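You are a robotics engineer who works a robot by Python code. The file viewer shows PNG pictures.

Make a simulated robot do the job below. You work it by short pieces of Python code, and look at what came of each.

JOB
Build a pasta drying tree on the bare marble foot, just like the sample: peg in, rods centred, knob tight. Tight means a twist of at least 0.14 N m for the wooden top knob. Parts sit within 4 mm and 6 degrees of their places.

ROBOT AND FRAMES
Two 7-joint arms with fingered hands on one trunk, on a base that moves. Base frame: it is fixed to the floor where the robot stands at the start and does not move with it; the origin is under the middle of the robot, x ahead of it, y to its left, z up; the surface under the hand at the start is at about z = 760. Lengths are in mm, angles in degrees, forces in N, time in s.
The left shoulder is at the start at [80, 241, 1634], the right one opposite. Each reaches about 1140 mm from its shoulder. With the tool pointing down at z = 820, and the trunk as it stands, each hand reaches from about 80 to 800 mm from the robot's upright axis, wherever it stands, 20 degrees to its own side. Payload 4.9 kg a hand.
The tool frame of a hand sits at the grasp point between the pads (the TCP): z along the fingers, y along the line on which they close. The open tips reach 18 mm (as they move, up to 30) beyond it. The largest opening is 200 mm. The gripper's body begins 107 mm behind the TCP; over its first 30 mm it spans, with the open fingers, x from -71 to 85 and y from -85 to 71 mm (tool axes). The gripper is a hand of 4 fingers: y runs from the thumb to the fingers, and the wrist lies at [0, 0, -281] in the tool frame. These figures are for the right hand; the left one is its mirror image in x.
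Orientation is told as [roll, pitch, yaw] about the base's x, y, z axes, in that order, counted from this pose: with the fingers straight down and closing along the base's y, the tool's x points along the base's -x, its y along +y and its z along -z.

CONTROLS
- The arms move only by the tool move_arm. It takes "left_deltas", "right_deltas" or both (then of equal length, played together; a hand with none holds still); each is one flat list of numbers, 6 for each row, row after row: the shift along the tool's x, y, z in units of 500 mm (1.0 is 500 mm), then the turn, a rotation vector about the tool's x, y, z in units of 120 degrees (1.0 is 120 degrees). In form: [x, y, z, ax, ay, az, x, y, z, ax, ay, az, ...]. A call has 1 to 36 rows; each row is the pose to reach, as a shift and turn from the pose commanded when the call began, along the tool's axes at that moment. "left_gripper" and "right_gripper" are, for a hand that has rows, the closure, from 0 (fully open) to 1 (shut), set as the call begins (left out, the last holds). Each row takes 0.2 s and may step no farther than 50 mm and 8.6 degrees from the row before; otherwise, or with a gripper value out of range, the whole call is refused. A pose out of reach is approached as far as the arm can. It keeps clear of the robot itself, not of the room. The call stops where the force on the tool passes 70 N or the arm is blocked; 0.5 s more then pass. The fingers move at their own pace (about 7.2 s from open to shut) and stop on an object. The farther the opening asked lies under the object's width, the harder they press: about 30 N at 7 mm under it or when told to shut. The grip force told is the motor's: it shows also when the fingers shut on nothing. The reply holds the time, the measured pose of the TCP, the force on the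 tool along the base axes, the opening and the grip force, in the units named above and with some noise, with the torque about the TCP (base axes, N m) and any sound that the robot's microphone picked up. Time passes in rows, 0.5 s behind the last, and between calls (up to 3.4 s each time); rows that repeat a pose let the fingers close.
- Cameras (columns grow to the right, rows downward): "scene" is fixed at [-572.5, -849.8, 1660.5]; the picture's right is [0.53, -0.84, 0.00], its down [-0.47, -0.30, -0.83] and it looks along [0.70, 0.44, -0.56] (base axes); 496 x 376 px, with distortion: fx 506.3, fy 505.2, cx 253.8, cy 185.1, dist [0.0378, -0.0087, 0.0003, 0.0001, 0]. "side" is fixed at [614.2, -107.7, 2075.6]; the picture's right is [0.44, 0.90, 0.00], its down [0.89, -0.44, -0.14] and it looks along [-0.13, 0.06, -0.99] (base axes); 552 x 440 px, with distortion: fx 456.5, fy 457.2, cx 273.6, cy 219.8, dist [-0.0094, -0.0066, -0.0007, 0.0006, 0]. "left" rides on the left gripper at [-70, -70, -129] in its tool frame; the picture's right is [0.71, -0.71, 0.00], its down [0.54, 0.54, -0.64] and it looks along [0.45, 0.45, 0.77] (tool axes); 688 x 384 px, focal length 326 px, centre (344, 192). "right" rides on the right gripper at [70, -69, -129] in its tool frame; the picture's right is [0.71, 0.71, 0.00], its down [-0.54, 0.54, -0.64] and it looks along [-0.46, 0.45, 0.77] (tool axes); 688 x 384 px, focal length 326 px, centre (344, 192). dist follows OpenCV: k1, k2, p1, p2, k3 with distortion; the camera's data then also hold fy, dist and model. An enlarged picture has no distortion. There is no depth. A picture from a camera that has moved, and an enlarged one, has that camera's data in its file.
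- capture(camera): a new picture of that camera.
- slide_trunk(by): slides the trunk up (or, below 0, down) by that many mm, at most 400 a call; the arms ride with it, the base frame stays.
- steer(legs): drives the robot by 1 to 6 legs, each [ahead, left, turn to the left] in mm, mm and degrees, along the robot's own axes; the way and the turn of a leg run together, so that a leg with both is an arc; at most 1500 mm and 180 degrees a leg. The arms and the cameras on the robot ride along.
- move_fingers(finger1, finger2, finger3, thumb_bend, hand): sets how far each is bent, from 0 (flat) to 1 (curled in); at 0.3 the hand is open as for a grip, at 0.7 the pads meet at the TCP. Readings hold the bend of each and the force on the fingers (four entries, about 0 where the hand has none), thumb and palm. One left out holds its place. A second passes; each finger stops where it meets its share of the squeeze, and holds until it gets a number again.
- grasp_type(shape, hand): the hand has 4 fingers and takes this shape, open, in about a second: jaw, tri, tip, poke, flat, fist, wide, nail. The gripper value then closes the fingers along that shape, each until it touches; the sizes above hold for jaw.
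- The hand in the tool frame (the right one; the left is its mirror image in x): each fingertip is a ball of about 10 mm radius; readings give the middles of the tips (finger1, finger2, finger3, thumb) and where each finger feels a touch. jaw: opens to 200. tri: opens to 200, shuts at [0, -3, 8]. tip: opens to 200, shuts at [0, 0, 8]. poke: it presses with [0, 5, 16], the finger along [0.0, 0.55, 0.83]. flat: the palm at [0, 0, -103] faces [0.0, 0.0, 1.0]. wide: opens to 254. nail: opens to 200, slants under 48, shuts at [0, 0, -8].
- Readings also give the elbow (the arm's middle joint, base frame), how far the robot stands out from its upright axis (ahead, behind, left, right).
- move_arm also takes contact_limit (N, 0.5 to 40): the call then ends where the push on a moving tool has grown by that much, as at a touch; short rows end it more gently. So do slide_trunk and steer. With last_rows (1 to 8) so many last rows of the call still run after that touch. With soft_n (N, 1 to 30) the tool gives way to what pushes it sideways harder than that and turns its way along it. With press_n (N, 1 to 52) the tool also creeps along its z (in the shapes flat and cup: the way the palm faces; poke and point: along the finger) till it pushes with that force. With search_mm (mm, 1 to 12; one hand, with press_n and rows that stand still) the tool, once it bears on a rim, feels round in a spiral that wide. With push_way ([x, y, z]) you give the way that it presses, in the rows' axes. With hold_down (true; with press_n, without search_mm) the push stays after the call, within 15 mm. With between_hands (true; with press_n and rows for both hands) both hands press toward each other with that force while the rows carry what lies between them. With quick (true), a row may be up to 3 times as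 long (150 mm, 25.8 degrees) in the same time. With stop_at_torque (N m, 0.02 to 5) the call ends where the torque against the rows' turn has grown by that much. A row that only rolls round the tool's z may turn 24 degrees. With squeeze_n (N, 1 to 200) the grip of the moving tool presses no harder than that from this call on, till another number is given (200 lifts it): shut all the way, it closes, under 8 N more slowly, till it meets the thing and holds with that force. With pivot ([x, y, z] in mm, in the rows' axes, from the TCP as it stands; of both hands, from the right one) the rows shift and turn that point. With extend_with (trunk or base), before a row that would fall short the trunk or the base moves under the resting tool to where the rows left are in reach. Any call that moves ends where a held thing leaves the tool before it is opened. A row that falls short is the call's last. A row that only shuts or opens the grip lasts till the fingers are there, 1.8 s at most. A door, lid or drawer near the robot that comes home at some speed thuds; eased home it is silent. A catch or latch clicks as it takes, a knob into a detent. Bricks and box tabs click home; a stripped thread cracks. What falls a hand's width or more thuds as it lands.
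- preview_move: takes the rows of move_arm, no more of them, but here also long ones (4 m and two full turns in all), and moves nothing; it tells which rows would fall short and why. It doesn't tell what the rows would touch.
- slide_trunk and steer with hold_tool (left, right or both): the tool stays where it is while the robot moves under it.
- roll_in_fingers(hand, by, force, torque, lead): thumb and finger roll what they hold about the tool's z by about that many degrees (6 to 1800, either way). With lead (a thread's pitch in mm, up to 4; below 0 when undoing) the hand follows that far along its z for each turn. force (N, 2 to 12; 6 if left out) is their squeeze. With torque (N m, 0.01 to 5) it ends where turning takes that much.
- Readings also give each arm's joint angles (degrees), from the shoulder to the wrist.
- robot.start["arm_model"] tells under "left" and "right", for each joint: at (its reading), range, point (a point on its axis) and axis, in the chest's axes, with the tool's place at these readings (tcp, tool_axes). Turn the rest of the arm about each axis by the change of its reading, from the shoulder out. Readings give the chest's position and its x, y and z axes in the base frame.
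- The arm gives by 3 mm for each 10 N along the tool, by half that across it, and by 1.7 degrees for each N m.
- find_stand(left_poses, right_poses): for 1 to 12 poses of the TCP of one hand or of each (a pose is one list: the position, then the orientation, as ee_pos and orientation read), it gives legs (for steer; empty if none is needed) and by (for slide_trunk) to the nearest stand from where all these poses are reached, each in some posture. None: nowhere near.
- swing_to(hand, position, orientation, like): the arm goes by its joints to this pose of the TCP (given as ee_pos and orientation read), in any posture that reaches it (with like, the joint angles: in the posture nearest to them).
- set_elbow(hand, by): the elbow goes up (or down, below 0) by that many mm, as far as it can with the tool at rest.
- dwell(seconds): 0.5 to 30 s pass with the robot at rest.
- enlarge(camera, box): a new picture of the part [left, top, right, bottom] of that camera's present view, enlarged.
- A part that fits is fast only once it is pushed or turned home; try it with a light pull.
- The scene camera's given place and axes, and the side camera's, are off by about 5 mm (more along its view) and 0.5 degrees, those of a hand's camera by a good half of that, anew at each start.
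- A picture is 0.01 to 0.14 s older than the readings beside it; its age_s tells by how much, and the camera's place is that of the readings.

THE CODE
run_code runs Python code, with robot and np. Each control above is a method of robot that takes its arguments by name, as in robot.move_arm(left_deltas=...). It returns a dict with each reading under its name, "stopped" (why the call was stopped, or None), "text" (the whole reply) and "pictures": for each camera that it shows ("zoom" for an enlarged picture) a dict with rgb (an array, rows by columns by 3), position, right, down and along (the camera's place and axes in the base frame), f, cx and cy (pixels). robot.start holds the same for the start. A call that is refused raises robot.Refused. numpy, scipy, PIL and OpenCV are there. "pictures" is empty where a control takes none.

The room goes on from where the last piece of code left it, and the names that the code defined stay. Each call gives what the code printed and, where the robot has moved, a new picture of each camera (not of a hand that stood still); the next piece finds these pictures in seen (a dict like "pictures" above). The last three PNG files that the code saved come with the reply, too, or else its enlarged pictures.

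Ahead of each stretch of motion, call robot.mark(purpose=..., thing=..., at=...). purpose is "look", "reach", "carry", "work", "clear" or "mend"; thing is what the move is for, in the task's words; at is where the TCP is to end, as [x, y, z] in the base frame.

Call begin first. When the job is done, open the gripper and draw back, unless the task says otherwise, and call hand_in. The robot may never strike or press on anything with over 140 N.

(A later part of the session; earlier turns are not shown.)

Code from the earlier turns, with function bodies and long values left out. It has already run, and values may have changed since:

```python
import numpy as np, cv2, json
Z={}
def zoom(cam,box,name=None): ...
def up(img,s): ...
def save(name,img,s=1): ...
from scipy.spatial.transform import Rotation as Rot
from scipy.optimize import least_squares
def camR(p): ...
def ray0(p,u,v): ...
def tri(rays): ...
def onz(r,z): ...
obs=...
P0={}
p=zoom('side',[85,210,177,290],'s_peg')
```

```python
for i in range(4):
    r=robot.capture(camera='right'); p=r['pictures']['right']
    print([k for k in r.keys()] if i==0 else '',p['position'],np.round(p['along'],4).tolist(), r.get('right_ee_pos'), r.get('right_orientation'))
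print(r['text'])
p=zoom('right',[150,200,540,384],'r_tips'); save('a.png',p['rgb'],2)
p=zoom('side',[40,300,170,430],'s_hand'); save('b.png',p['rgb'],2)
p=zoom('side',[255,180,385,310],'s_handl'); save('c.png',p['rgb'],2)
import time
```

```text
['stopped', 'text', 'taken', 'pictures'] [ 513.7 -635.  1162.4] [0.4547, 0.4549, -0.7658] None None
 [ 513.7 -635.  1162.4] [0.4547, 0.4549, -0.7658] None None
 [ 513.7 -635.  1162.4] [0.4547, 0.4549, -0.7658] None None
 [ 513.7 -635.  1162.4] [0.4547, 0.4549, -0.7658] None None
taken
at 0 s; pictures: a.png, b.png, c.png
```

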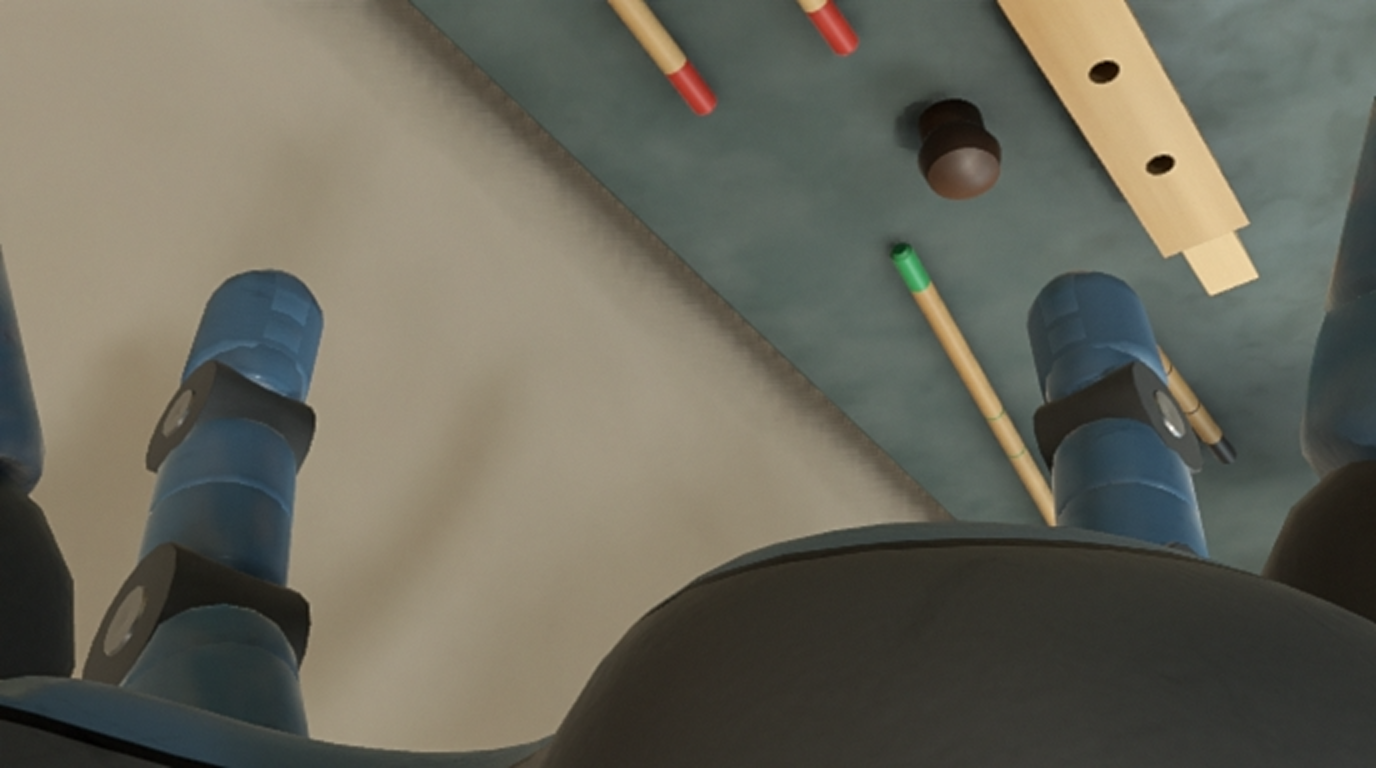

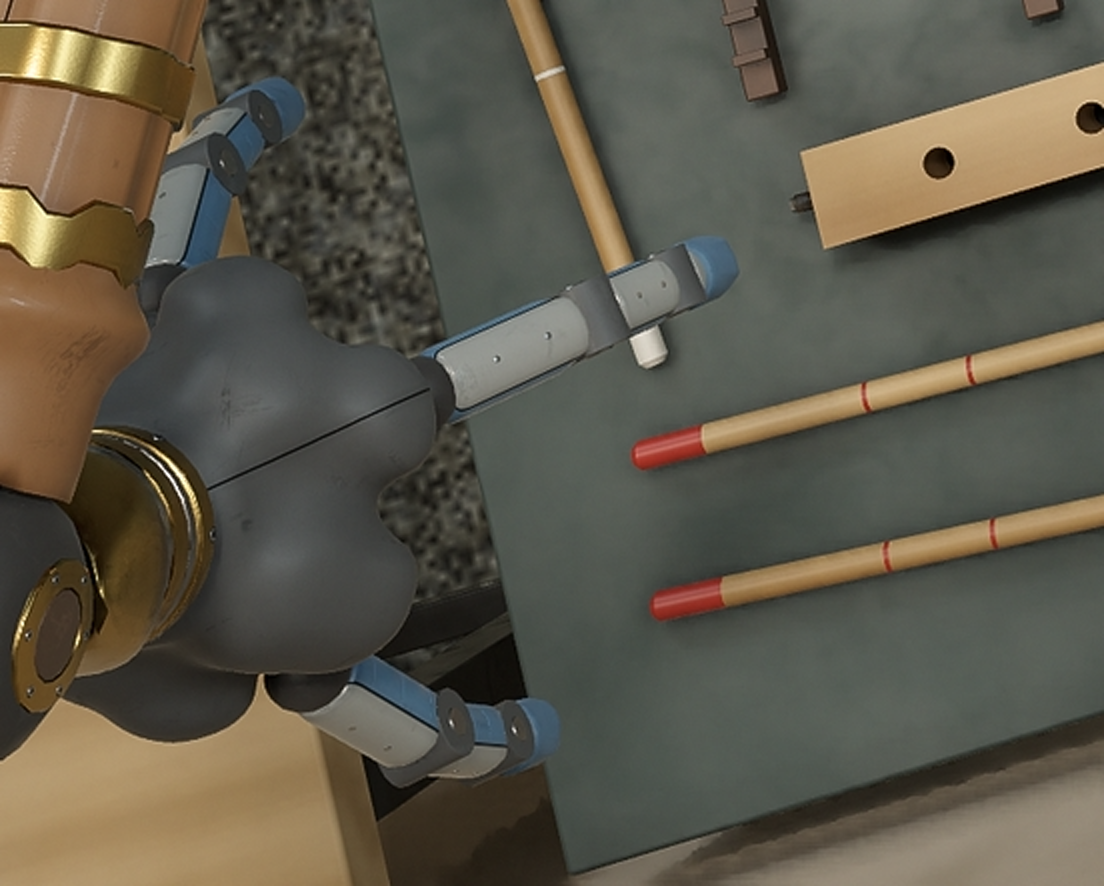

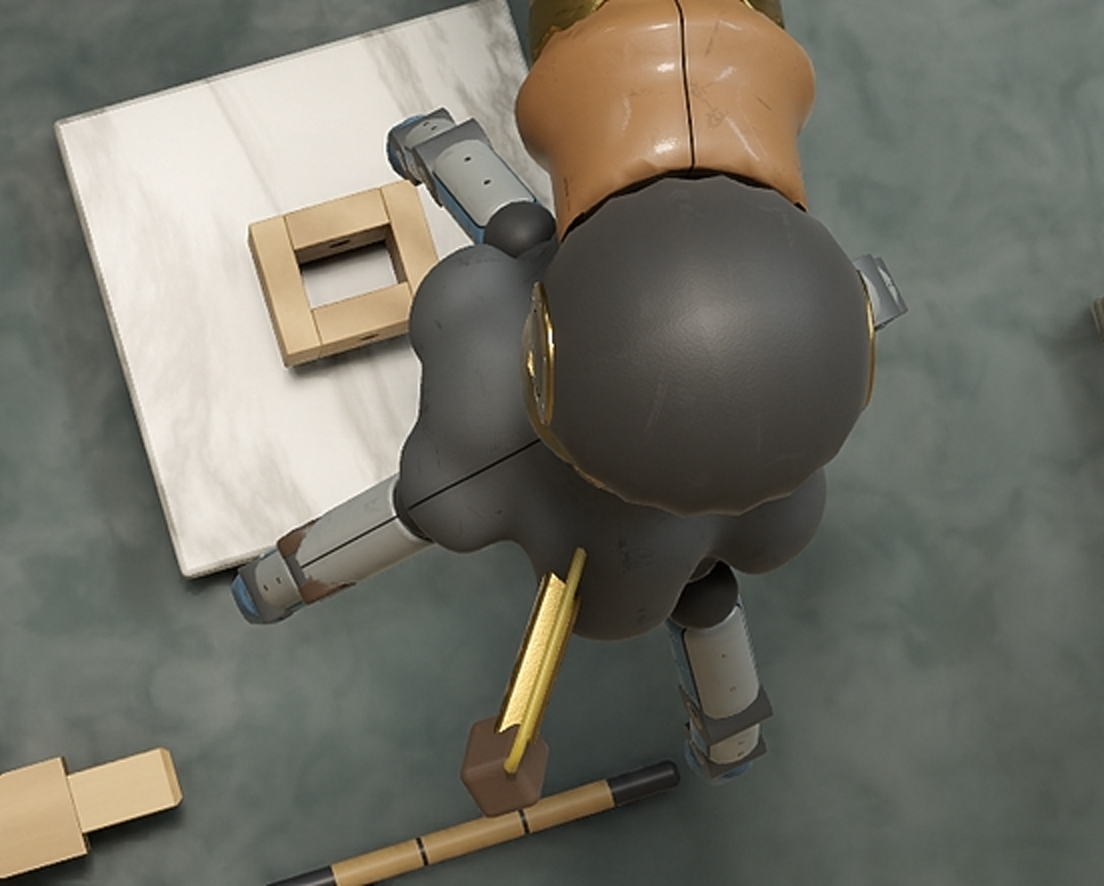

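```python
p=zoom('side',[350,80,490,192],'s_rodsL'); save('a.png',p['rgb'],2)
p=zoom('side',[240,260,390,380],'s_rodsF'); save('b.png',p['rgb'],2)
p=zoom('left',[140,130,420,290],'l_rods'); save('c.png',p['rgb'],2)
```

```text
at 0 s; pictures: a.png, b.png, c.png
```

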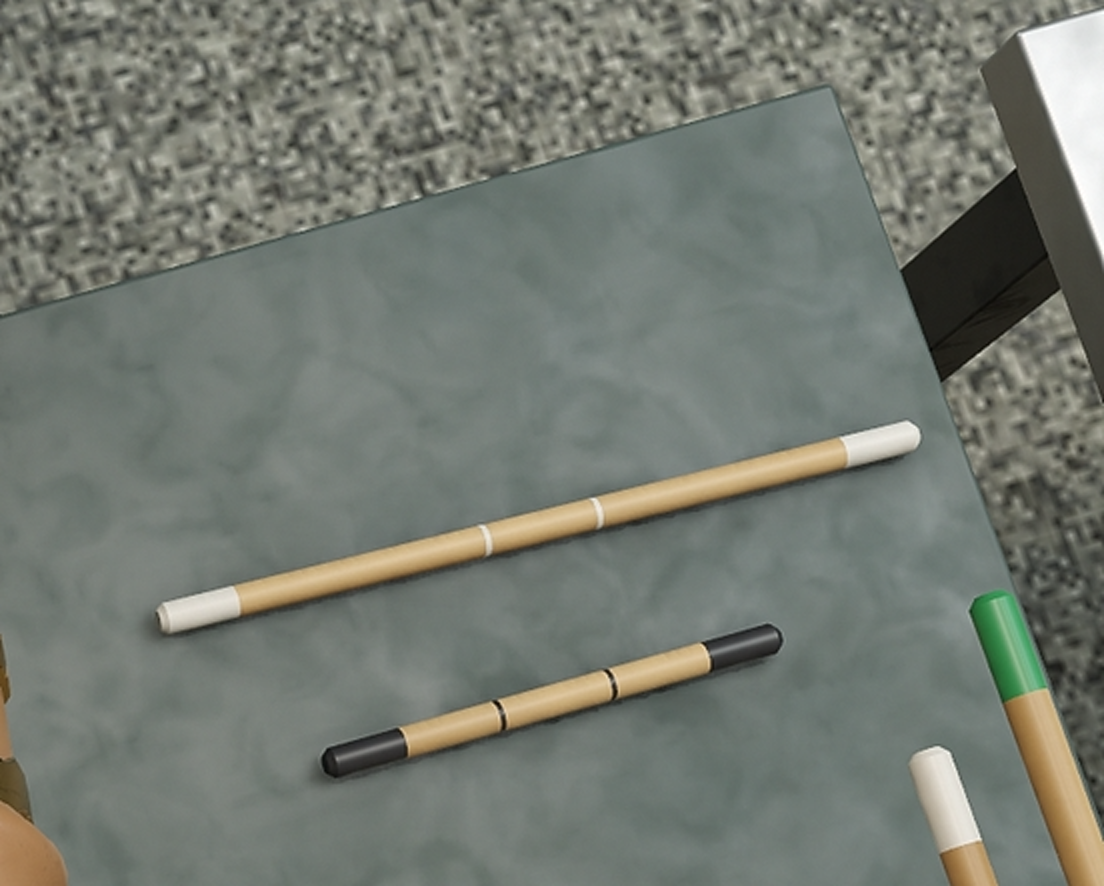

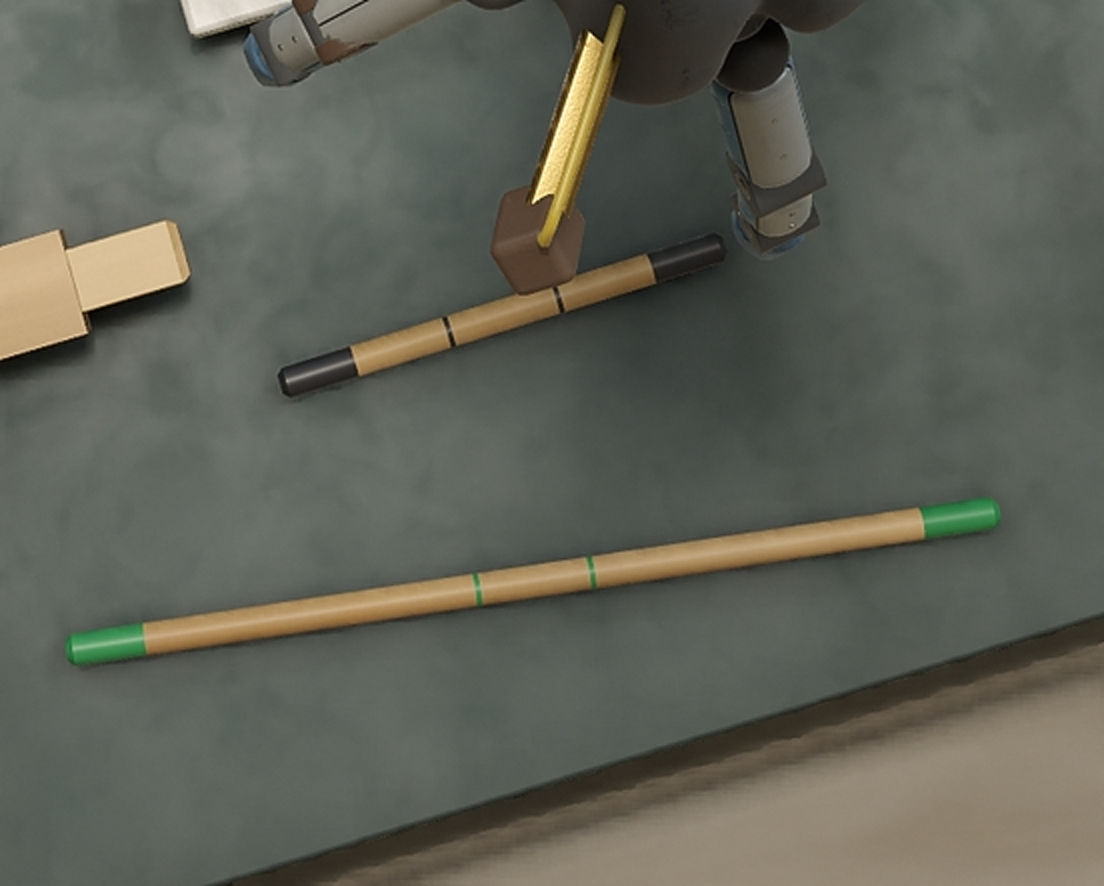

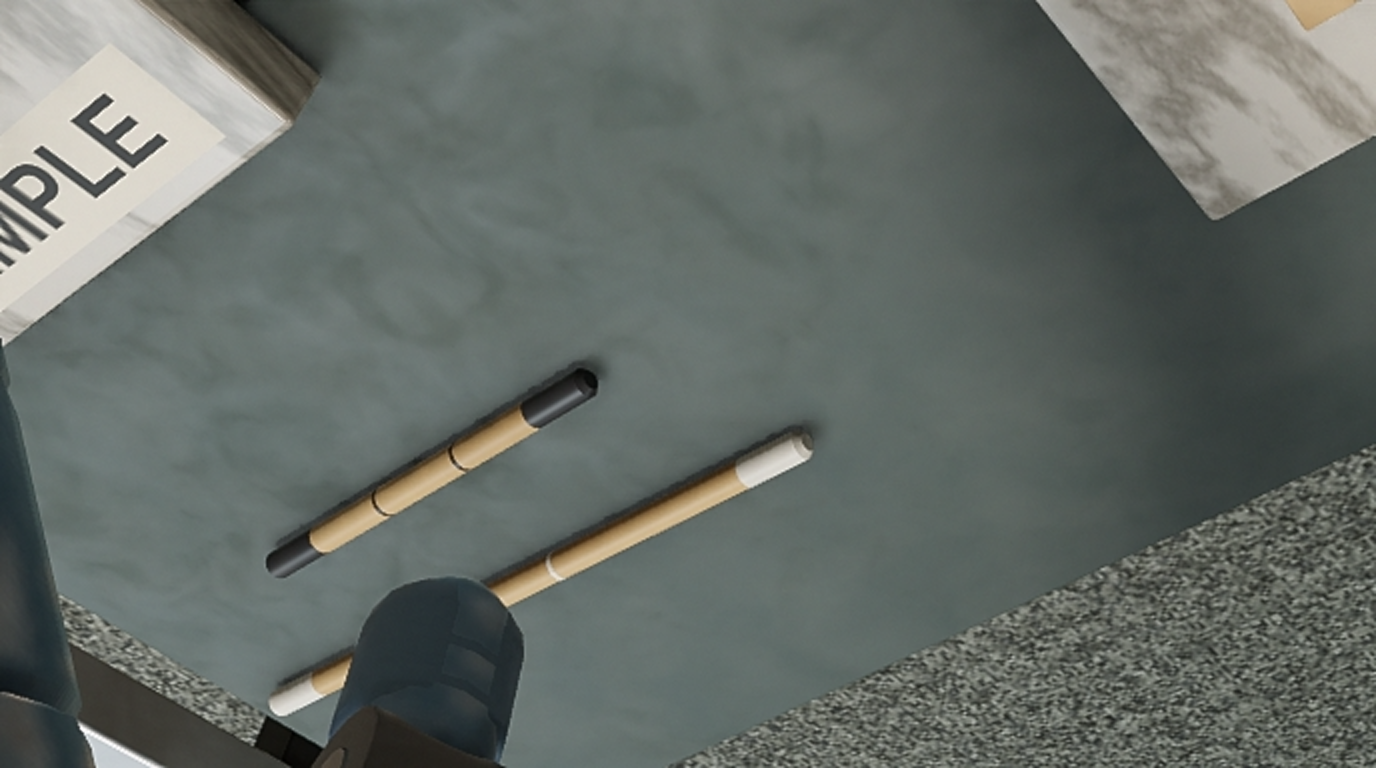

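```python
p=zoom('scene',[320,160,460,290],'c_rodsR'); save('a.png',p['rgb'],2)
p=zoom('scene',[80,105,170,175],'c_rodsL'); save('b.png',p['rgb'],2)
p=zoom('right',[150,0,520,206],'r_rods'); save('c.png',p['rgb'],2)
```

```text
at 0 s; pictures: a.png, b.png, c.png
```

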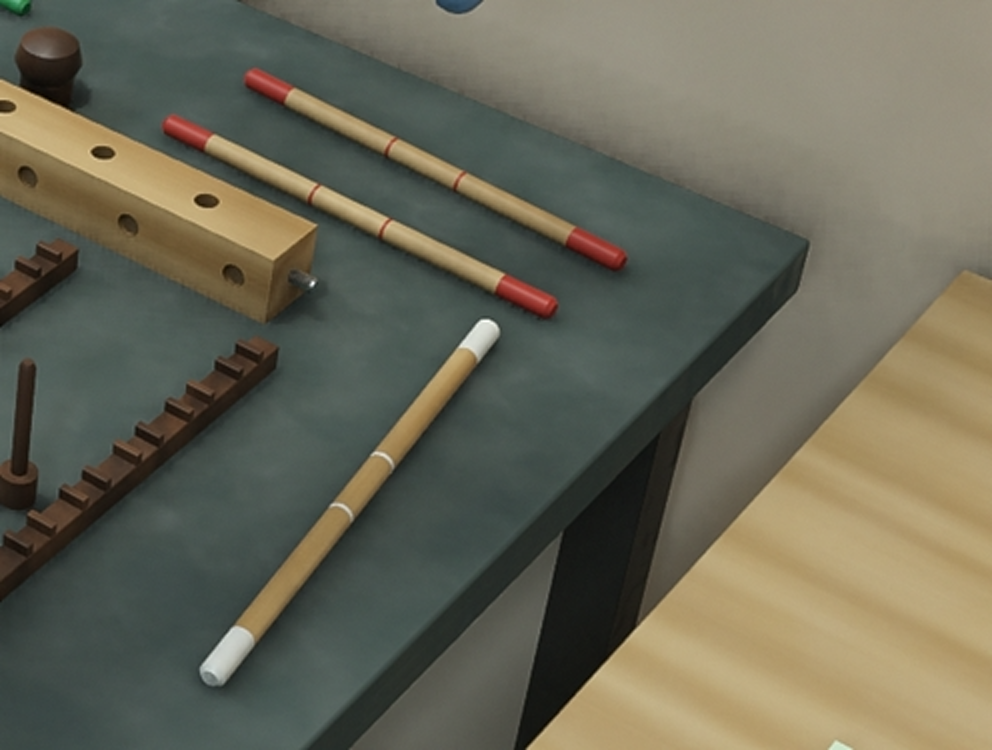

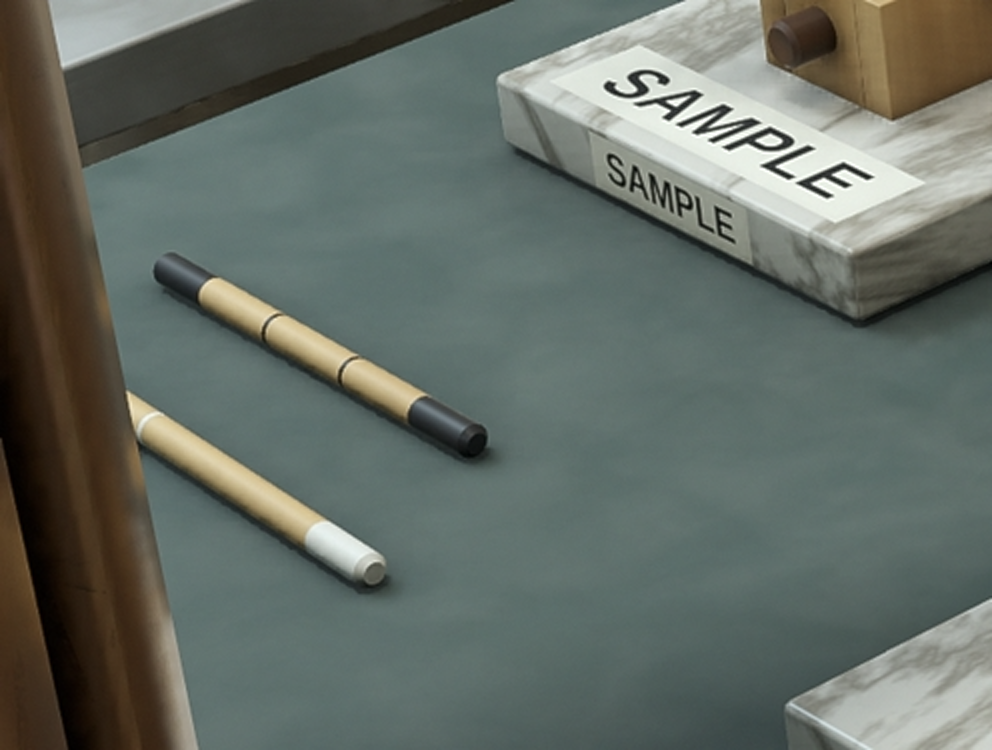

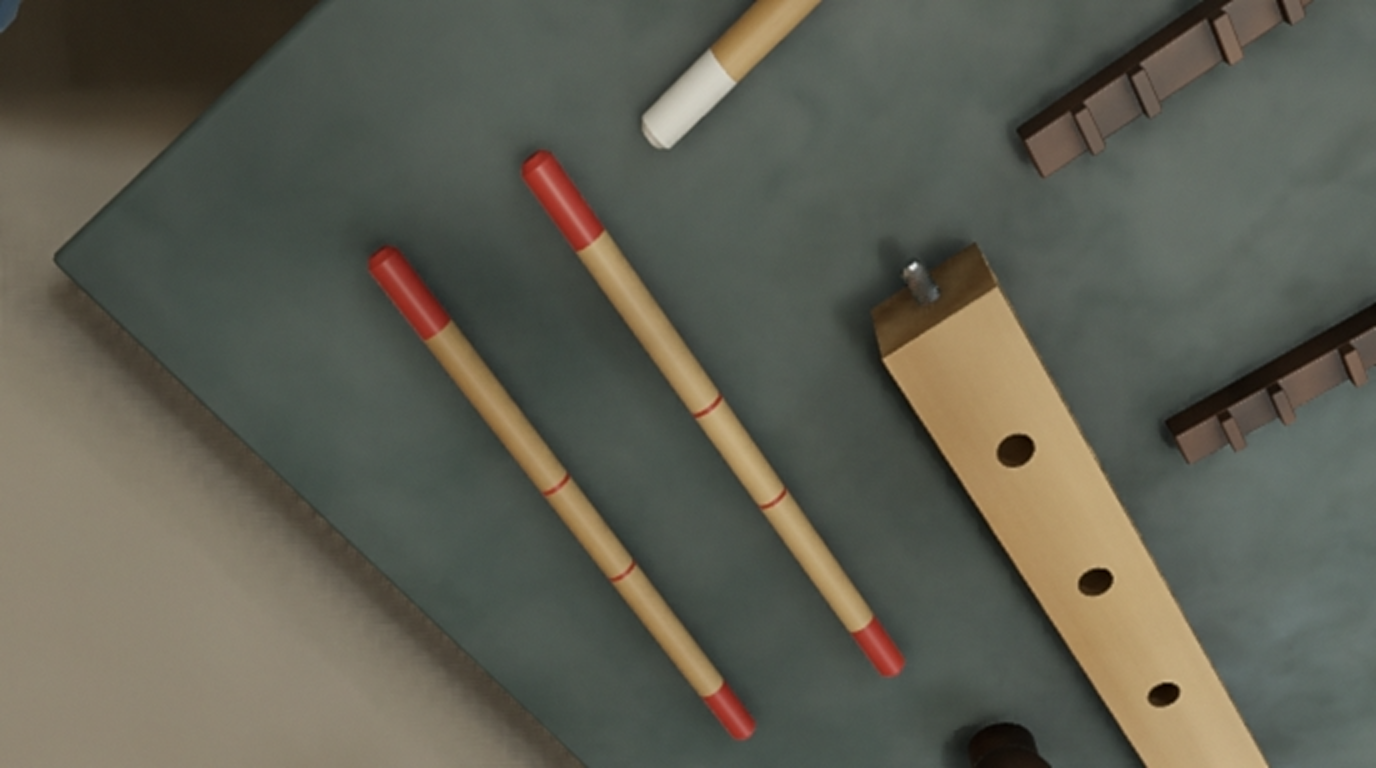

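```python
R0=np.diag([-1.,1,-1])
def rpy2R(o): return Rot.from_euler('xyz',o,degrees=True).as_matrix()@R0
def R2rpy(R): return Rot.from_matrix(R@R0.T).as_euler('xyz',degrees=True)
for k in Z: Z[k]['cam']={'c':'scene','s':'side','l':'left','r':'right'}[k[0]]
def zoom(cam,box,name=None):
    r=robot.enlarge(camera=cam,box=[float(b) for b in box])
    p=r['pictures']['zoom']; p['cam']=cam
    if name: Z[name]=p
    return p
obs.update({
'wL_e':{'s_rodsL':(159,620),'c_rodsL':(374,573),'l_rods':(806,443)},
'bL_e':{'s_rodsL':(325,763),'c_rodsL':(477,442),'l_rods':(590,381)},
'bL_r1':{'s_rodsL':(499,716),'c_rodsL':(349.5,371),'l_rods':(458.5,457.5)},
'bL_r2':{'s_rodsL':(610,684),'c_rodsL':(272,327.5),'l_rods':(381.5,504)},
'r1_e':{'c_rodsR':(553,309),'s_hand':(633,457),'r_rods':(535,157)},
'r1_r1':{'c_rodsR':(386,230),'s_hand':(867.5,397),'r_rods':(708.5,406)},
'r1_r2':{'c_rodsR':(315,195),'s_hand':(971,369.5),'r_rods':(774,499)},
'r2_e':{'c_rodsR':(623,261),'s_hand':(651,607),'r_rods':(381,252)},
'r2_r1':{'c_rodsR':(461,181),'s_hand':(888,556),'r_rods':(557.5,484)},
'r2_r2':{'c_rodsR':(392,148),'s_hand':(994,534),'r_rods':(623.5,571)},
'tab_fr':{'c_rodsR':(808,242),'s_hand':(569,874),'r_rods':(54,259)},
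'pegtip':{'c_peg':(505,260),'s_peg':(476,485)},
'lab_n':{'c_samp1':(424,616),'l_rods':(226,135)},
'lab_f':{'c_samp1':(500,581),'l_rods':(110,43),'s_samp':(30,422)},
'samp_g':{'c_samp2':(421,331),'s_samp':(660,429)},
'samp_r':{'c_samp2':(163,655),'s_samp':(432,44)},
'f2':{'c_hand':(181,459),'s_hand':(706,267)},
'f1':{'c_hand':(354,665),'s_hand':(272,110)},
'f3':{'c_hand':(551,420),'s_hand':(526,731)},
'th':{'c_hand':(756,617)},
})
obs['m_nl']['l_rods']=(1215,221)
st=robot.start
Rr=rpy2R(st['right_orientation']); pr=np.array(st['right_ee_pos'])
known={'f1':(pr+Rr@[109,0,8],1.0),'f2':(pr+Rr@[0,109,8],1.0),'f3':(pr+Rr@[-109,0,8],1.0),'th':(pr+Rr@[0,-110,8],1.0)}
level=[['sock_nr','sock_fr','sock_nl','sock_fl','in_nr','in_nl','in_fr','in_fl'],['p_tn','p_tf','p_sn','p_sf','h1','h2','h3','h4'],
       ['wL_e','bL_e','bL_r1','bL_r2','r1_e','r1_r1','r1_r2','r2_e','r2_r1','r2_r2']]
CAMS=['scene','side','left','right']
CAL={c:np.zeros(6) for c in CAMS}
def cpose(p,cal=None):
    c=(cal or CAL)[p['cam']]
    if '_R' not in p: p['_R']=camR(p)
    R=p['_R']
    return np.array(p['position'],float)+R@c[:3], R@Rot.from_rotvec(np.radians(c[3:6])).as_matrix()
def proj(p,X,cal=None):
    o,R=cpose(p,cal); x=(np.asarray(X,float)-o)@R
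    a=x[...,0]/x[...,2]; b=x[...,1]/x[...,2]
    if 'dist' in p:
        k1,k2,p1,p2,k3=p['dist']; r2=a*a+b*b; g=1+k1*r2+k2*r2**2+k3*r2**3
        a,b=a*g+2*p1*a*b+p2*(r2+2*a*a), b*g+p1*(r2+2*b*b)+2*p2*a*b
    return np.stack([p['f']*a+p['cx'],p.get('fy',p['f'])*b+p['cy']],-1)
def ray(p,u,v):
    o,R=cpose(p); d=R@np.array([(u-p['cx'])/p['f'],(v-p['cy'])/p.get('fy',p['f']),1]); return o,d/np.linalg.norm(d)
def BA(verbose=True):
    names=list(obs)
    X0=[]
    for k in names:
        if k in known: X0.append(known[k][0])
        else: X0.append(tri([ray(Z[c],u/2,v/2) for c,(u,v) in obs[k].items()])[0])
    x0=np.concatenate([CAL[c] for c in CAMS]+[np.ravel(X0)])
    bypic={}
    for i,k in enumerate(names):
        for c,uv in obs[k].items(): bypic.setdefault(c,[]).append((i,uv[0]/2,uv[1]/2))
    bypic={c:np.array(v) for c,v in bypic.items()}
    def f(x,det=False):
        cal={c:x[6*i:6*i+6] for i,c in enumerate(CAMS)}; X=x[24:].reshape(-1,3); res=[];D={}
        for c,a in bypic.items():
            e=proj(Z[c],X[a[:,0].astype(int)],cal)-a[:,1:]; res.append(e.ravel()/0.6)
            if det: D[c]={names[int(i)]:np.round(ee,1).tolist() for i,ee in zip(a[:,0],e)}
        for c in CAMS:
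            s=np.array([5,5,8,.5,.5,.5]) if c in('scene','side') else np.array([2.5,2.5,4,.3,.3,.3])
            res.append(cal[c]/s)
        for k,(p,s) in known.items():
            if k in names: res.append((X[names.index(k)]-p)/s)
        for g in level:
            z=X[[names.index(k) for k in g],2]; res.append((z-z.mean())/0.2)
        return D if det else np.concatenate(res)
    s=least_squares(f,x0,loss='soft_l1',f_scale=2.0)
    for i,c in enumerate(CAMS): CAL[c]=s.x[6*i:6*i+6].copy()
    sd=np.sqrt(np.diag(np.linalg.inv(s.jac.T@s.jac)))
    P={k:s.x[24+3*i:27+3*i] for i,k in enumerate(names)}
    if verbose:
        for i,c in enumerate(CAMS): print(c,CAL[c],'+-',sd[6*i:6*i+6])
        for c,d in f(s.x,True).items(): print(c,d)
        for i,k in enumerate(names): print(k,P[k],sd[24+3*i:27+3*i])
    return P
P=BA()
```

```text
scene [ 3.29  3.08  2.78 -0.3   0.27 -0.15] +- [3.08 2.73 3.92 0.11 0.12 0.09]
side [ 0.09  8.33 -2.22  0.22  0.19 -0.27] +- [2.77 2.77 3.1  0.13 0.14 0.13]
left [ 1.25 -2.48  4.8   0.16 -0.35  0.32] +- [1.61 1.54 1.16 0.12 0.16 0.12]
right [-0.52  3.25  1.05  0.06  0.35  0.04] +- [1.25 1.43 1.03 0.18 0.16 0.13]
c_foot {'sock_nr': [-0.1, 0.2], 'sock_fr': [-0.0, -0.2], 'sock_nl': [-0.1, 0.2], 'sock_fl': [0.7, 0.1], 'in_nr': [0.0, 0.2], 'in_nl': [0.3, 0.0], 'in_fr': [0.1, -0.1], 'in_fl': [0.3, 0.1], 'm_nr': [-0.6, -0.2], 'm_fr': [0.6, 0.0], 'm_nl': [-0.4, -0.3]}
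s_foot {'sock_nr': [0.0, 0.5], 'sock_fr': [0.4, -0.1], 'in_nr': [0.1, -0.3], 'in_nl': [0.1, 0.2], 'in_fr': [0.6, -0.3], 'in_fl': [0.1, -0.1], 'm_nr': [-0.8, 0.3], 'm_fr': [0.3, -0.4], 'm_nl': [-1.1, -0.2]}
l_foot {'sock_nr': [0.0, 0.2], 'sock_fr': [0.2, -0.1], 'sock_nl': [-0.1, -0.1], 'sock_fl': [-0.1, 0.4], 'in_nr': [-0.1, -0.2], 'in_nl': [0.1, 0.3], 'in_fr': [0.3, -0.2], 'in_fl': [-0.0, 0.1], 'm_nr': [-0.2, -0.1]}
l_rods {'m_nl': [-0.8, -0.4], 'wL_e': [-0.0, 0.1], 'bL_e': [0.1, 0.0], 'bL_r1': [0.3, 0.4], 'bL_r2': [0.2, 0.3], 'lab_n': [0.2, -0.7], 'lab_f': [-0.3, -0.2]}
c_post {'p_tn': [0.2, 0.4], 'p_tf': [0.4, -0.1], 'p_sn': [-0.6, 0.4], 'p_sf': [0.7, 0.3], 'h1': [-0.1, -0.0], 'h2': [-0.1, -0.1], 'h3': [-0.0, 0.1], 'h4': [0.2, 0.3], 'p_tnb': [-0.3, -0.2]}
s_post {'p_tn': [-0.4, 0.3], 'p_tf': [0.2, -0.2], 'p_sn': [-0.2, 0.3], 'p_sf': [0.5, -0.3], 'h1': [-0.1, 0.2], 'h2': [-0.1, 0.2], 'h3': [-0.2, 0.2], 'h4': [-0.1, 0.1]}
r_post {'p_tn': [0.4, 0.6], 'p_tf': [0.1, -0.0], 'p_sn': [-0.2, 0.1], 'p_sf': [0.2, -0.0], 'h1': [0.1, -0.1], 'h2': [0.1, -0.0], 'h3': [0.2, 0.3], 'h4': [0.2, 0.4], 'p_tnb': [-0.2, -0.3]}
s_rodsL {'wL_e': [-0.5, 0.5], 'bL_e': [-0.1, 0.9], 'bL_r1': [0.5, -0.2], 'bL_r2': [0.5, -0.3]}
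c_rodsL {'wL_e': [-0.4, -0.5], 'bL_e': [-0.6, 0.1], 'bL_r1': [0.7, 0.3], 'bL_r2': [0.6, 0.4]}
c_rodsR {'r1_e': [0.2, 0.2], 'r1_r1': [0.2, -0.9], 'r1_r2': [0.2, -0.6], 'r2_e': [-0.2, 0.4], 'r2_r1': [-0.0, 0.0], 'r2_r2': [0.2, -0.6], 'tab_fr': [0.5, -0.0]}
s_hand {'r1_e': [0.0, -0.6], 'r1_r1': [0.1, -0.3], 'r1_r2': [0.6, -0.1], 'r2_e': [-0.0, -0.3], 'r2_r1': [0.3, -0.2], 'r2_r2': [0.4, -0.4], 'tab_fr': [-0.2, 0.2], 'f2': [-0.3, 0.3], 'f1': [-0.3, 0.6], 'f3': [-0.4, 0.4]}
r_rods {'r1_e': [-0.4, 0.2], 'r1_r1': [-0.1, -0.2], 'r1_r2': [-0.1, -0.8], 'r2_e': [-0.4, 0.2], 'r2_r1': [-0.3, -0.1], 'r2_r2': [-0.3, -0.4], 'tab_fr': [0.6, 0.1]}
c_peg {'pegtip': [0.5, -0.0]}
s_peg {'pegtip': [0.3, -0.5]}
c_samp1 {'lab_n': [-0.7, -0.6], 'lab_f': [-1.0, -0.1]}
s_samp {'lab_f': [-0.5, 0.2], 'samp_g': [0.4, -0.8], 'samp_r': [-0.3, 0.8]}
c_samp2 {'samp_g': [2.3, 0.2], 'samp_r': [-1.2, -0.2]}
c_hand {'f2': [-0.3, 0.2], 'f1': [-0.7, -0.0], 'f3': [-0.8, 0.3], 'th': [-0.2, -0.0]}
sock_nr [445.27 -13.91 834.36] [1.55 1.74 0.95]
sock_fr [499.58 -23.11 834.3 ] [1.49 1.7  0.95]
sock_nl [456.76  54.36 834.39] [1.68 1.93 0.95]
sock_fl [510.97  44.99 834.33] [1.62 1.88 0.95]
in_nr [462.48  -1.93 834.41] [1.56 1.77 0.95]
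in_nl [469.31  37.52 834.31] [1.63 1.87 0.95]
in_fr [487.23  -6.14 834.32] [1.53 1.75 0.95]
in_fl [493.92  33.27 834.35] [1.6  1.85 0.95]
m_nr [364.17 -65.31 788.54] [1.59 1.71 1.12]
m_fr [558.71 -98.   787.87] [1.4  1.54 1.17]
m_nl [397.16 129.35 788.56] [1.92 2.22 1.14]
p_tn [ 552.12 -475.7   799.46] [0.91 0.72 1.05]
p_tf [ 591.38 -482.19  799.48] [0.91 0.71 1.05]
p_sn [ 603.34 -175.57  799.54] [1.25 1.34 1.06]
p_sf [ 642.39 -182.39  799.51] [1.26 1.34 1.06]
h1 [ 612.76 -237.9   799.48] [1.16 1.18 1.06]
h2 [ 602.   -300.89  799.46] [1.06 1.03 1.06]
h3 [ 591.41 -363.82  799.46] [0.99 0.89 1.05]
h4 [ 580.59 -426.8   799.48] [0.93 0.78 1.05]
p_tnb [ 552.22 -475.6   760.03] [1.01 0.78 1.3 ]
wL_e [410.92 314.69 766.45] [2.3  2.83 1.19]
bL_e [487.44 345.12 766.54] [2.32 2.93 1.2 ]
bL_r1 [499.4  413.38 766.5 ] [2.46 3.17 1.2 ]
bL_r2 [506.72 456.91 766.52] [2.56 3.33 1.2 ]
r1_e [ 632.39 -594.98  766.51] [0.98 0.73 1.19]
r1_r1 [ 652.82 -499.14  766.46] [1.   0.75 1.2 ]
r1_r2 [ 661.69 -456.13  766.52] [1.03 0.82 1.19]
r2_e [ 690.07 -611.62  766.52] [1.06 0.78 1.19]
r2_r1 [ 714.17 -516.73  766.53] [1.08 0.79 1.19]
r2_r2 [ 725.06 -474.18  766.5 ] [1.11 0.84 1.2 ]
tab_fr [ 771.79 -685.75  757.7 ] [1.27 0.94 1.42]
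pegtip [ 367.77 -432.04  841.88] [1.09 0.87 1.  ]
lab_n [634.3  315.21 790.89] [2.25 2.93 1.44]
lab_f [673.21 310.33 790.02] [2.25 2.88 1.43]
samp_g [ 734.06  360.3  1085.68] [2.27 2.9  1.11]
samp_r [619.82 401.73 989.26] [2.33 3.02 1.04]
f2 [ 585.32 -454.07 1026.07] [0.66 0.65 0.65]
f1 [ 475.28 -564.34 1025.64] [0.74 0.62 0.65]
f3 [ 694.66 -564.44 1026.09] [0.7  0.65 0.68]
th [ 585.25 -674.91 1025.72] [0.93 0.7  0.72]
at 0 s; pictures: none, as the robot has not moved
```

```python
def unit(v): v=np.asarray(v,float); return v/np.linalg.norm(v)
def onplane(r,p0,n):
    o,d=r; return o+d*np.dot(p0-o,n)/np.dot(d,n)
def R2(n,u,v): return ray(Z[n],u/2,v/2)
EZ=np.array([0,0,1.])
pa=unit(P['p_tn']+P['p_tf']-P['p_sn']-P['p_sf']); pa[2]=0; pa=unit(pa)  # shoulder -> top
pn=np.cross(EZ,pa)  # across
psh=(P['p_sn']+P['p_sf'])/2-[0,0,19.7]
print('post axis',pa,np.degrees(np.arctan2(pa[1],pa[0])),pn,psh)
def pl(X): return np.array([(X-psh)@pa,(X-psh)@pn,X[2]-psh[2]])
for k in ['p_tn','p_tf','p_sn','p_sf','h1','h2','h3','h4']: print(k,pl(P[k]))
for uv in [(344,354),(481.5,419.5),(625.5,489.5),(777,562)]: print('side hole',pl(onplane(R2('c_post',*uv),psh-20*pn,pn)))
print('tenon hole',pl(onplane(R2('c_post',131,238),psh-12*pn,pn)))
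for uv in [(876,286),(893,347),(976,257),(992,319),(987,260),(1000,312)]: print('tenon',pl(onz(R2('s_post',*uv),799.2)))
for uv in [(95,176),(95,262)]: print('tenon side',pl(onplane(R2('c_post',*uv),psh-12*pn,pn)))
print('stud',pl(tri([R2('c_post',890,575),R2('r_post',487,77),R2('s_post',73,554)])[0]))
print('hole dia',np.linalg.norm(onz(R2('s_post',383,460),799.5)-onz(R2('s_post',417,460),799.5)))
print('knob top',tri([R2('c_post',512,225),R2('s_post',681,584),R2('r_post',589,608)]))
print('knob dia',np.linalg.norm(onz(R2('s_post',635,583),785)-onz(R2('s_post',735,583),785)))
U=unit(P['sock_fr']+P['sock_fl']-P['sock_nr']-P['sock_nl']+P['m_fr']-P['m_nr']); U[2]=0;U=unit(U);V=np.cross(EZ,U)
S=np.mean([P[k] for k in level[0]],0); print('S',S,np.degrees(np.arctan2(U[1],U[0])))
def tl(X): X=np.asarray(X,float); return np.stack([(X-S)@U,(X-S)@V,X[...,2]],-1)
def TW(u,v,z): return np.array([S[0],S[1],0])+u*U+v*V+z*EZ
for k in level[0]+['m_nr','m_fr','m_nl','pegtip','tab_fr','samp_g','samp_r','p_tn','p_sf']: print(k,tl(P[k]))
print('peg hole near',tl(onplane(R2('c_foot',414,334.5),P['sock_nr'],U)),'far',tl(onplane(R2('l_foot',592,304),P['sock_fr'],U)),'inner',tl(onplane(R2('l_foot',695,476),P['in_nr'],U)))
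rods={'bL':(R2('s_rodsL',325,763),R2('s_rodsL',782,636)),'wL':(R2('s_rodsL',159,620),R2('s_rodsL',919,434)),
'bF':(R2('s_rodsF',280,383),R2('s_rodsF',725,247)),'gF':(R2('s_rodsF',67,650),R2('s_rodsF',1001,513)),
'gN':(ray(Z['s1'],79,129),ray(Z['s1'],408,42)),'wR':(R2('s_peg',30,491),R2('s_hand',654,366)),
'r1':(R2('s_hand',633,457),R2('s_post',523,670)),'r2':(R2('s_hand',651,607),R2('s_post',552,857))}
ROD={}
for k,(a,b) in rods.items():
    a=onz(a,766.2);b=onz(b,766.2);ROD[k]=(a,b); print(k,a,b,np.linalg.norm(a-b),tl(a),tl(b))
print('table corners',tl(onz(R2('s_rodsL',832,86),760)),tl(onz(ray(st['pictures']['scene']|{'cam':'scene'},313,334),760)))
for uv in [(99,135),(210,104),(296,418)]: print('rack',tl(onz(ray(Z['s1'],*uv),775)))
print('rack',tl(onz(ray(Z['s2'],126,148),775)))
print('rack top',tl(tri([R2('c_peg',606,36),R2('s_post',331,352)])[0]))
p=zoom('scene',[295,152,335,187],'c_knob'); save('a.png',p['rgb'],2)
p=zoom('right',[385,180,465,235],'r_knob'); save('b.png',p['rgb'],2)
p=zoom('right',[350,60,490,140],'r_top'); save('c.png',p['rgb'],2)
```

```text
post axis [-0.17 -0.99  0.  ] -99.67095345527599 [ 0.99 -0.17  0.  ] [ 622.86 -178.98  779.82]
p_tn [304.39 -19.9   19.64]
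p_tf [304.19  19.9   19.65]
p_sn [ -0.08 -19.82  19.71]
p_sf [ 0.08 19.82 19.69]
h1 [59.79 -0.07 19.65]
h2 [123.68  -0.08  19.64]
h3 [187.5    0.04  19.64]
h4 [251.41  -0.04  19.66]
side hole [ 91.71 -20.     0.24]
side hole [155.41 -20.     0.49]
side hole [219.19 -20.     0.16]
side hole [283.17 -20.     0.29]
tenon hole [-19.85 -12.    -0.26]
tenon [ -0.75 -12.12  19.38]
tenon [-0.73 11.43 19.38]
tenon [-39.88 -11.97  19.38]
tenon [-39.29  11.86  19.38]
tenon [-43.55  -9.74  19.38]
tenon [-42.9   10.2   19.38]
tenon side [-38.77 -12.    20.14]
tenon side [-38.07 -12.   -19.29]
stud [317.75  -0.8    1.16]
hole dia 12.687386190934987
knob top (array([ 679.06, -289.  ,  795.59]), [np.float64(0.5404188618397148), np.float64(0.7817653081485583), np.float64(1.0305872936532283)])
knob dia 37.56789049519257
S [478.19  15.63 834.34] -9.599663006302903
sock_nr [-27.54 -34.62 834.36]
sock_fr [ 27.55 -34.64 834.3 ]
sock_nl [-27.58  34.62 834.39]
sock_fl [ 27.43  34.42 834.33]
in_nr [-12.56 -19.93 834.41]
in_nl [-12.41  20.1  834.31]
in_fr [ 12.54 -19.96 834.32]
in_fl [ 12.57  20.01 834.35]
m_nr [-98.92 -98.82 788.54]
m_fr [ 98.34 -98.61 787.87]
m_nl [-98.86  98.61 788.56]
pegtip [ -34.22 -459.82  841.88]
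tab_fr [ 406.46 -642.6   757.7 ]
samp_g [ 194.81  382.51 1085.68]
samp_r [ 75.26 404.31 989.26]
p_tn [ 154.83 -472.12  799.46]
p_sf [ 194.92 -167.87  799.51]
peg hole near [-27.54   0.38 814.66] far [ 27.55  -0.03 815.05] inner [-12.56  -0.1  815.05]
bL [486.82 345.66 766.2 ] [518.66 524.01 766.2 ] 181.17256854776377 [-46.53 326.84 766.2 ] [-44.87 508.01 766.2 ]
wL [410.7  315.28 766.2 ] [472.13 609.57 766.2 ] 300.6356949199625 [-116.52  284.19  766.2 ] [-105.02  584.61  766.2 ]
bF [ 692.17 -125.79  766.2 ] [720.91  51.28 766.2 ] 179.38935752953662 [ 234.57 -103.76  766.2 ] [233.37  75.63 766.2 ]
gF [ 746.21 -241.96  766.2 ] [856.24 100.45 766.2 ] 359.6548776770327 [ 307.22 -209.29  766.2 ] [358.61 146.68 766.2 ]
gN [ 165.28 -453.73  766.2 ] [231.18 -99.56 766.2 ] 360.25126899807 [-230.25 -514.97  766.2 ] [-224.34 -154.77  766.2 ]
wR [ 303.4  -556.34  766.2 ] [ 603.28 -573.4   766.2 ] 300.36636069536337 [ -76.95 -593.11  766.2 ] [ 221.57 -559.92  766.2 ]
r1 [ 632.82 -595.32  766.2 ] [ 682.23 -360.34  766.2 ] 240.12147969753354 [ 254.35 -576.61  766.2 ] [ 263.88 -336.68  766.2 ]
r2 [ 690.33 -611.82  766.2 ] [ 749.27 -378.98  766.2 ] 240.18048852985126 [ 313.81 -583.29  766.2 ] [ 333.09 -343.88  766.2 ]
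table corners [-247.93  603.08  760.  ] [-255.8  -644.44  760.  ]
rack [-215.44 -493.45  775.  ]
rack [-215.16 -373.23  775.  ]
rack [ 127.21 -368.11  775.  ]
rack [ 126.44 -489.11  775.  ]
rack top [ 128.5  -375.58  772.74]
at 0 s; pictures: a.png, b.png, c.png
```

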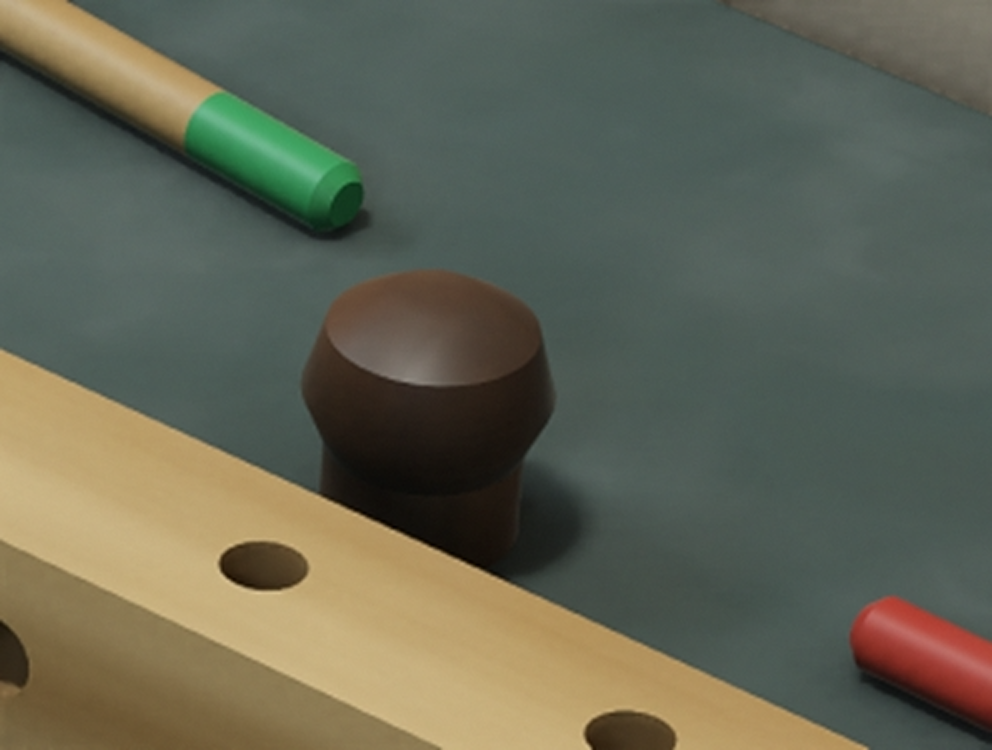

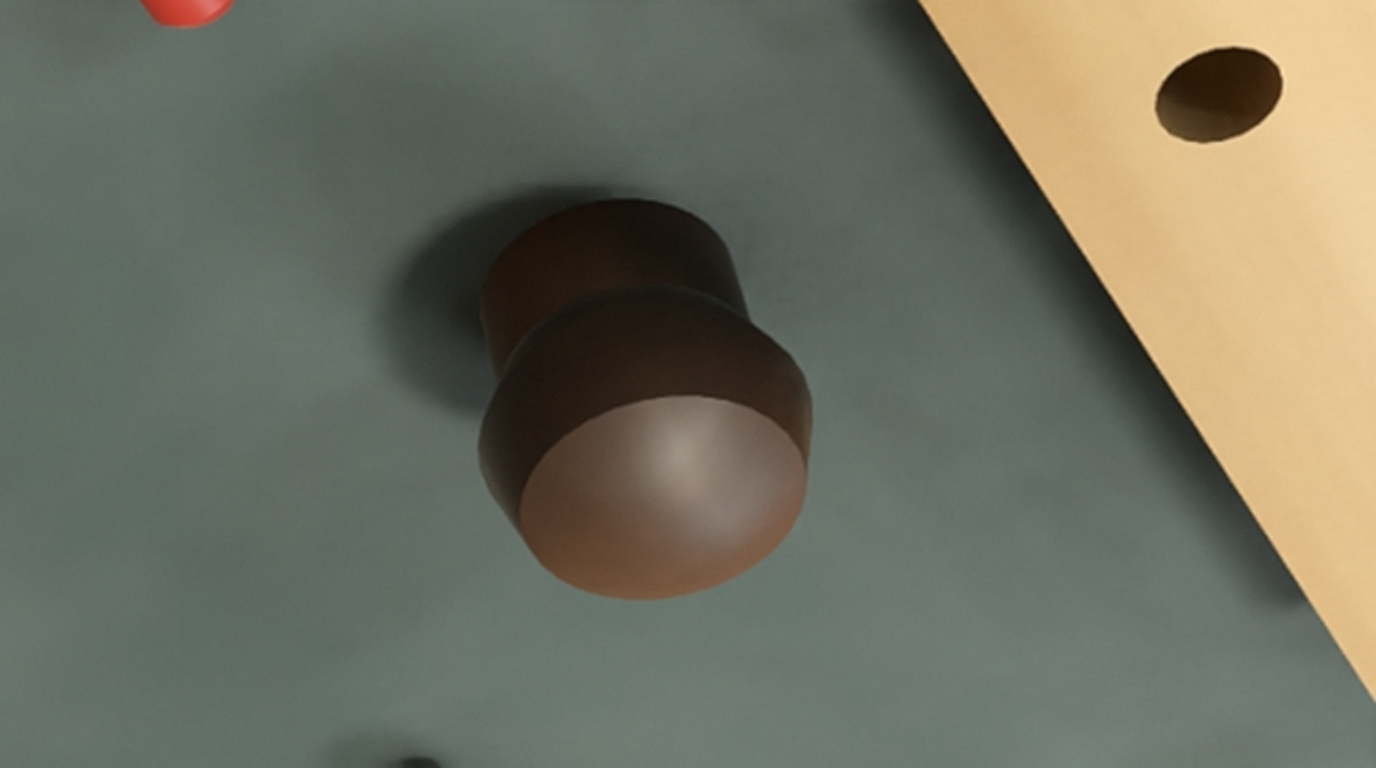

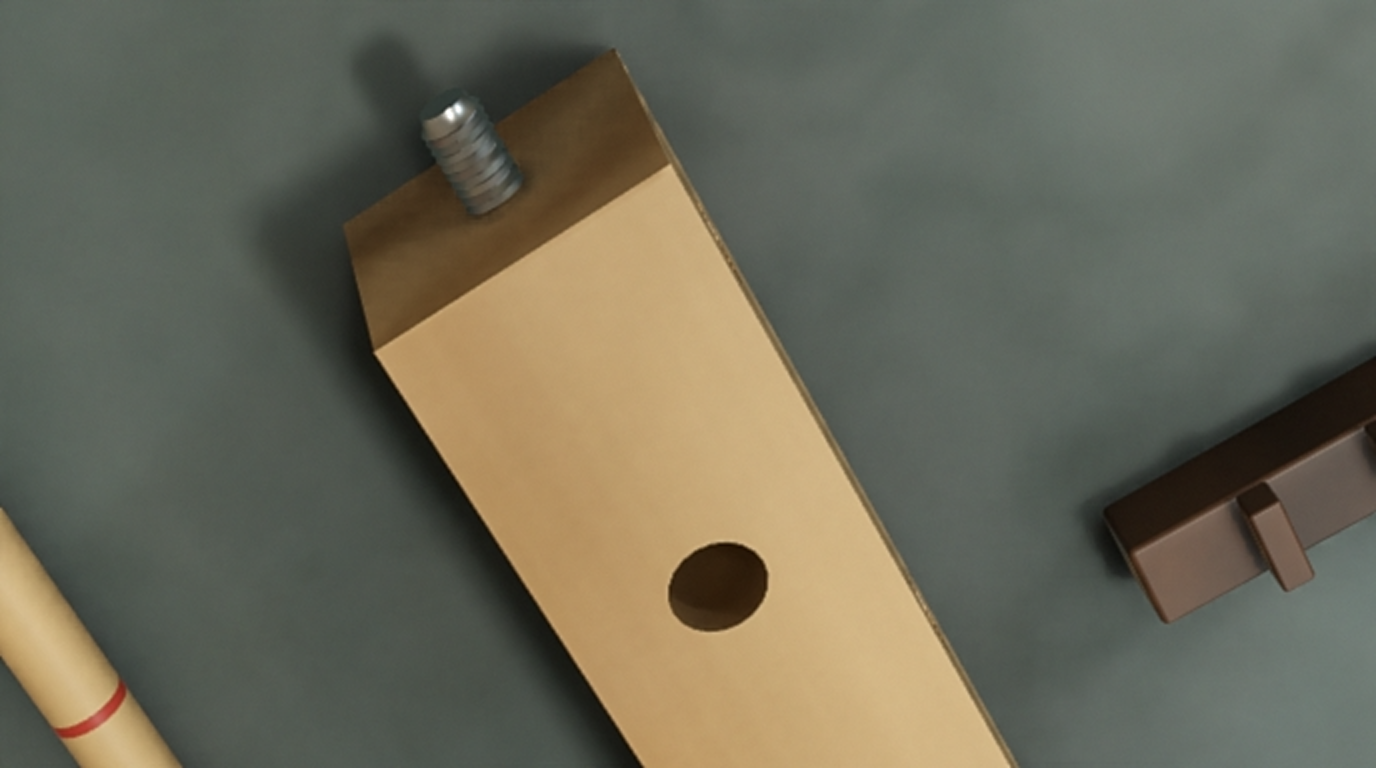

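```python
for nm,uv,off in [('distal',(191,412),12),('mid',(236,327),13),('base',(345,218),0),('tip',(181,459),0),('th distal',(752,565),12),('th mid',(734,458),13)]:
    X=onplane(R2('c_hand',*uv),pr+Rr@[off,0,0],Rr[:,0]); print(nm,Rr.T@(X-pr))
print('wall base',tl(onz(R2('s_hand',385,818),0)),tl(onz(R2('s_hand',535,780),0)))
sp=dict(st['pictures']['side'],cam='side'); cp=dict(st['pictures']['scene'],cam='scene')
AM=st['arm_model']
def fk(side,q,chest=None):
    m=AM[side]; R=np.eye(3); t=np.zeros(3); pts=[]
    for i in range(7):
        p=np.array(m['point'][i]); a=unit(m['axis'][i])
        pts.append(R@p+t)
        Ri=Rot.from_rotvec(a*np.radians(q[i]-m['at'][i])).as_matrix()
        t=R@(p-Ri@p)+t; R=R@Ri
    C=np.array(st['chest axes']).T; c=np.array(chest if chest is not None else st['chest position'])
    return C@(R@np.array(m['tcp'])+t)+c, C@R@np.array(m['tool_axes']).T, np.array(pts)@C.T+c
print(fk('right',st['right_joint angles']))
p=zoom('side',[80,0,330,200]); img=up(p['rgb'],2).copy()
for z,col in [(760,(255,0,0)),(1000,(0,255,0)),(1200,(0,128,255))]:
    for rad in (150,):
        a=np.linspace(0,2*np.pi,60); X=np.stack([rad*np.cos(a),rad*np.sin(a),0*a+z],1)
        cv2.polylines(img,[np.int32(proj(p,X)*2)],True,col,1)
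save('a.png',img)
img=up(cp['rgb'],2).copy()
for z,col in [(760,(255,0,0)),(1000,(0,255,0)),(1200,(0,128,255))]:
    X=np.stack([150*np.cos(a),150*np.sin(a),0*a+z],1); cv2.polylines(img,[np.int32(proj(cp,X)*2)],True,col,1)
save('b.png',img)
p=zoom('right',[420,232,510,290]); save('c.png',p['rgb'],2)
```

```text
distal [ 12.   104.59 -19.17]
mid [ 13.    91.58 -58.44]
base [  -0.     61.36 -104.56]
tip [ -0.   110.08   7.81]
th distal [  12.   -106.99  -18.21]
th mid [ 13.   -92.69 -56.99]
wall base [  480.06 -1058.17     0.  ] [ 484.51 -961.06    0.  ]
(array([ 580.27, -562.64, 1037.11]), array([[-1.,  0.,  0.],
       [ 0.,  1., -0.],
       [-0., -0., -1.]]), array([[  79.1 , -240.09, 1744.23],
       [  79.1 , -240.1 , 1633.93],
       [ 113.31, -271.35, 1507.98],
       [ 227.24, -363.11, 1228.21],
       [ 346.67, -433.09, 1230.23],
       [ 579.85, -562.56, 1317.81],
       [ 579.93, -562.53, 1247.81]]))
at 0 s; pictures: a.png, b.png, c.png
```

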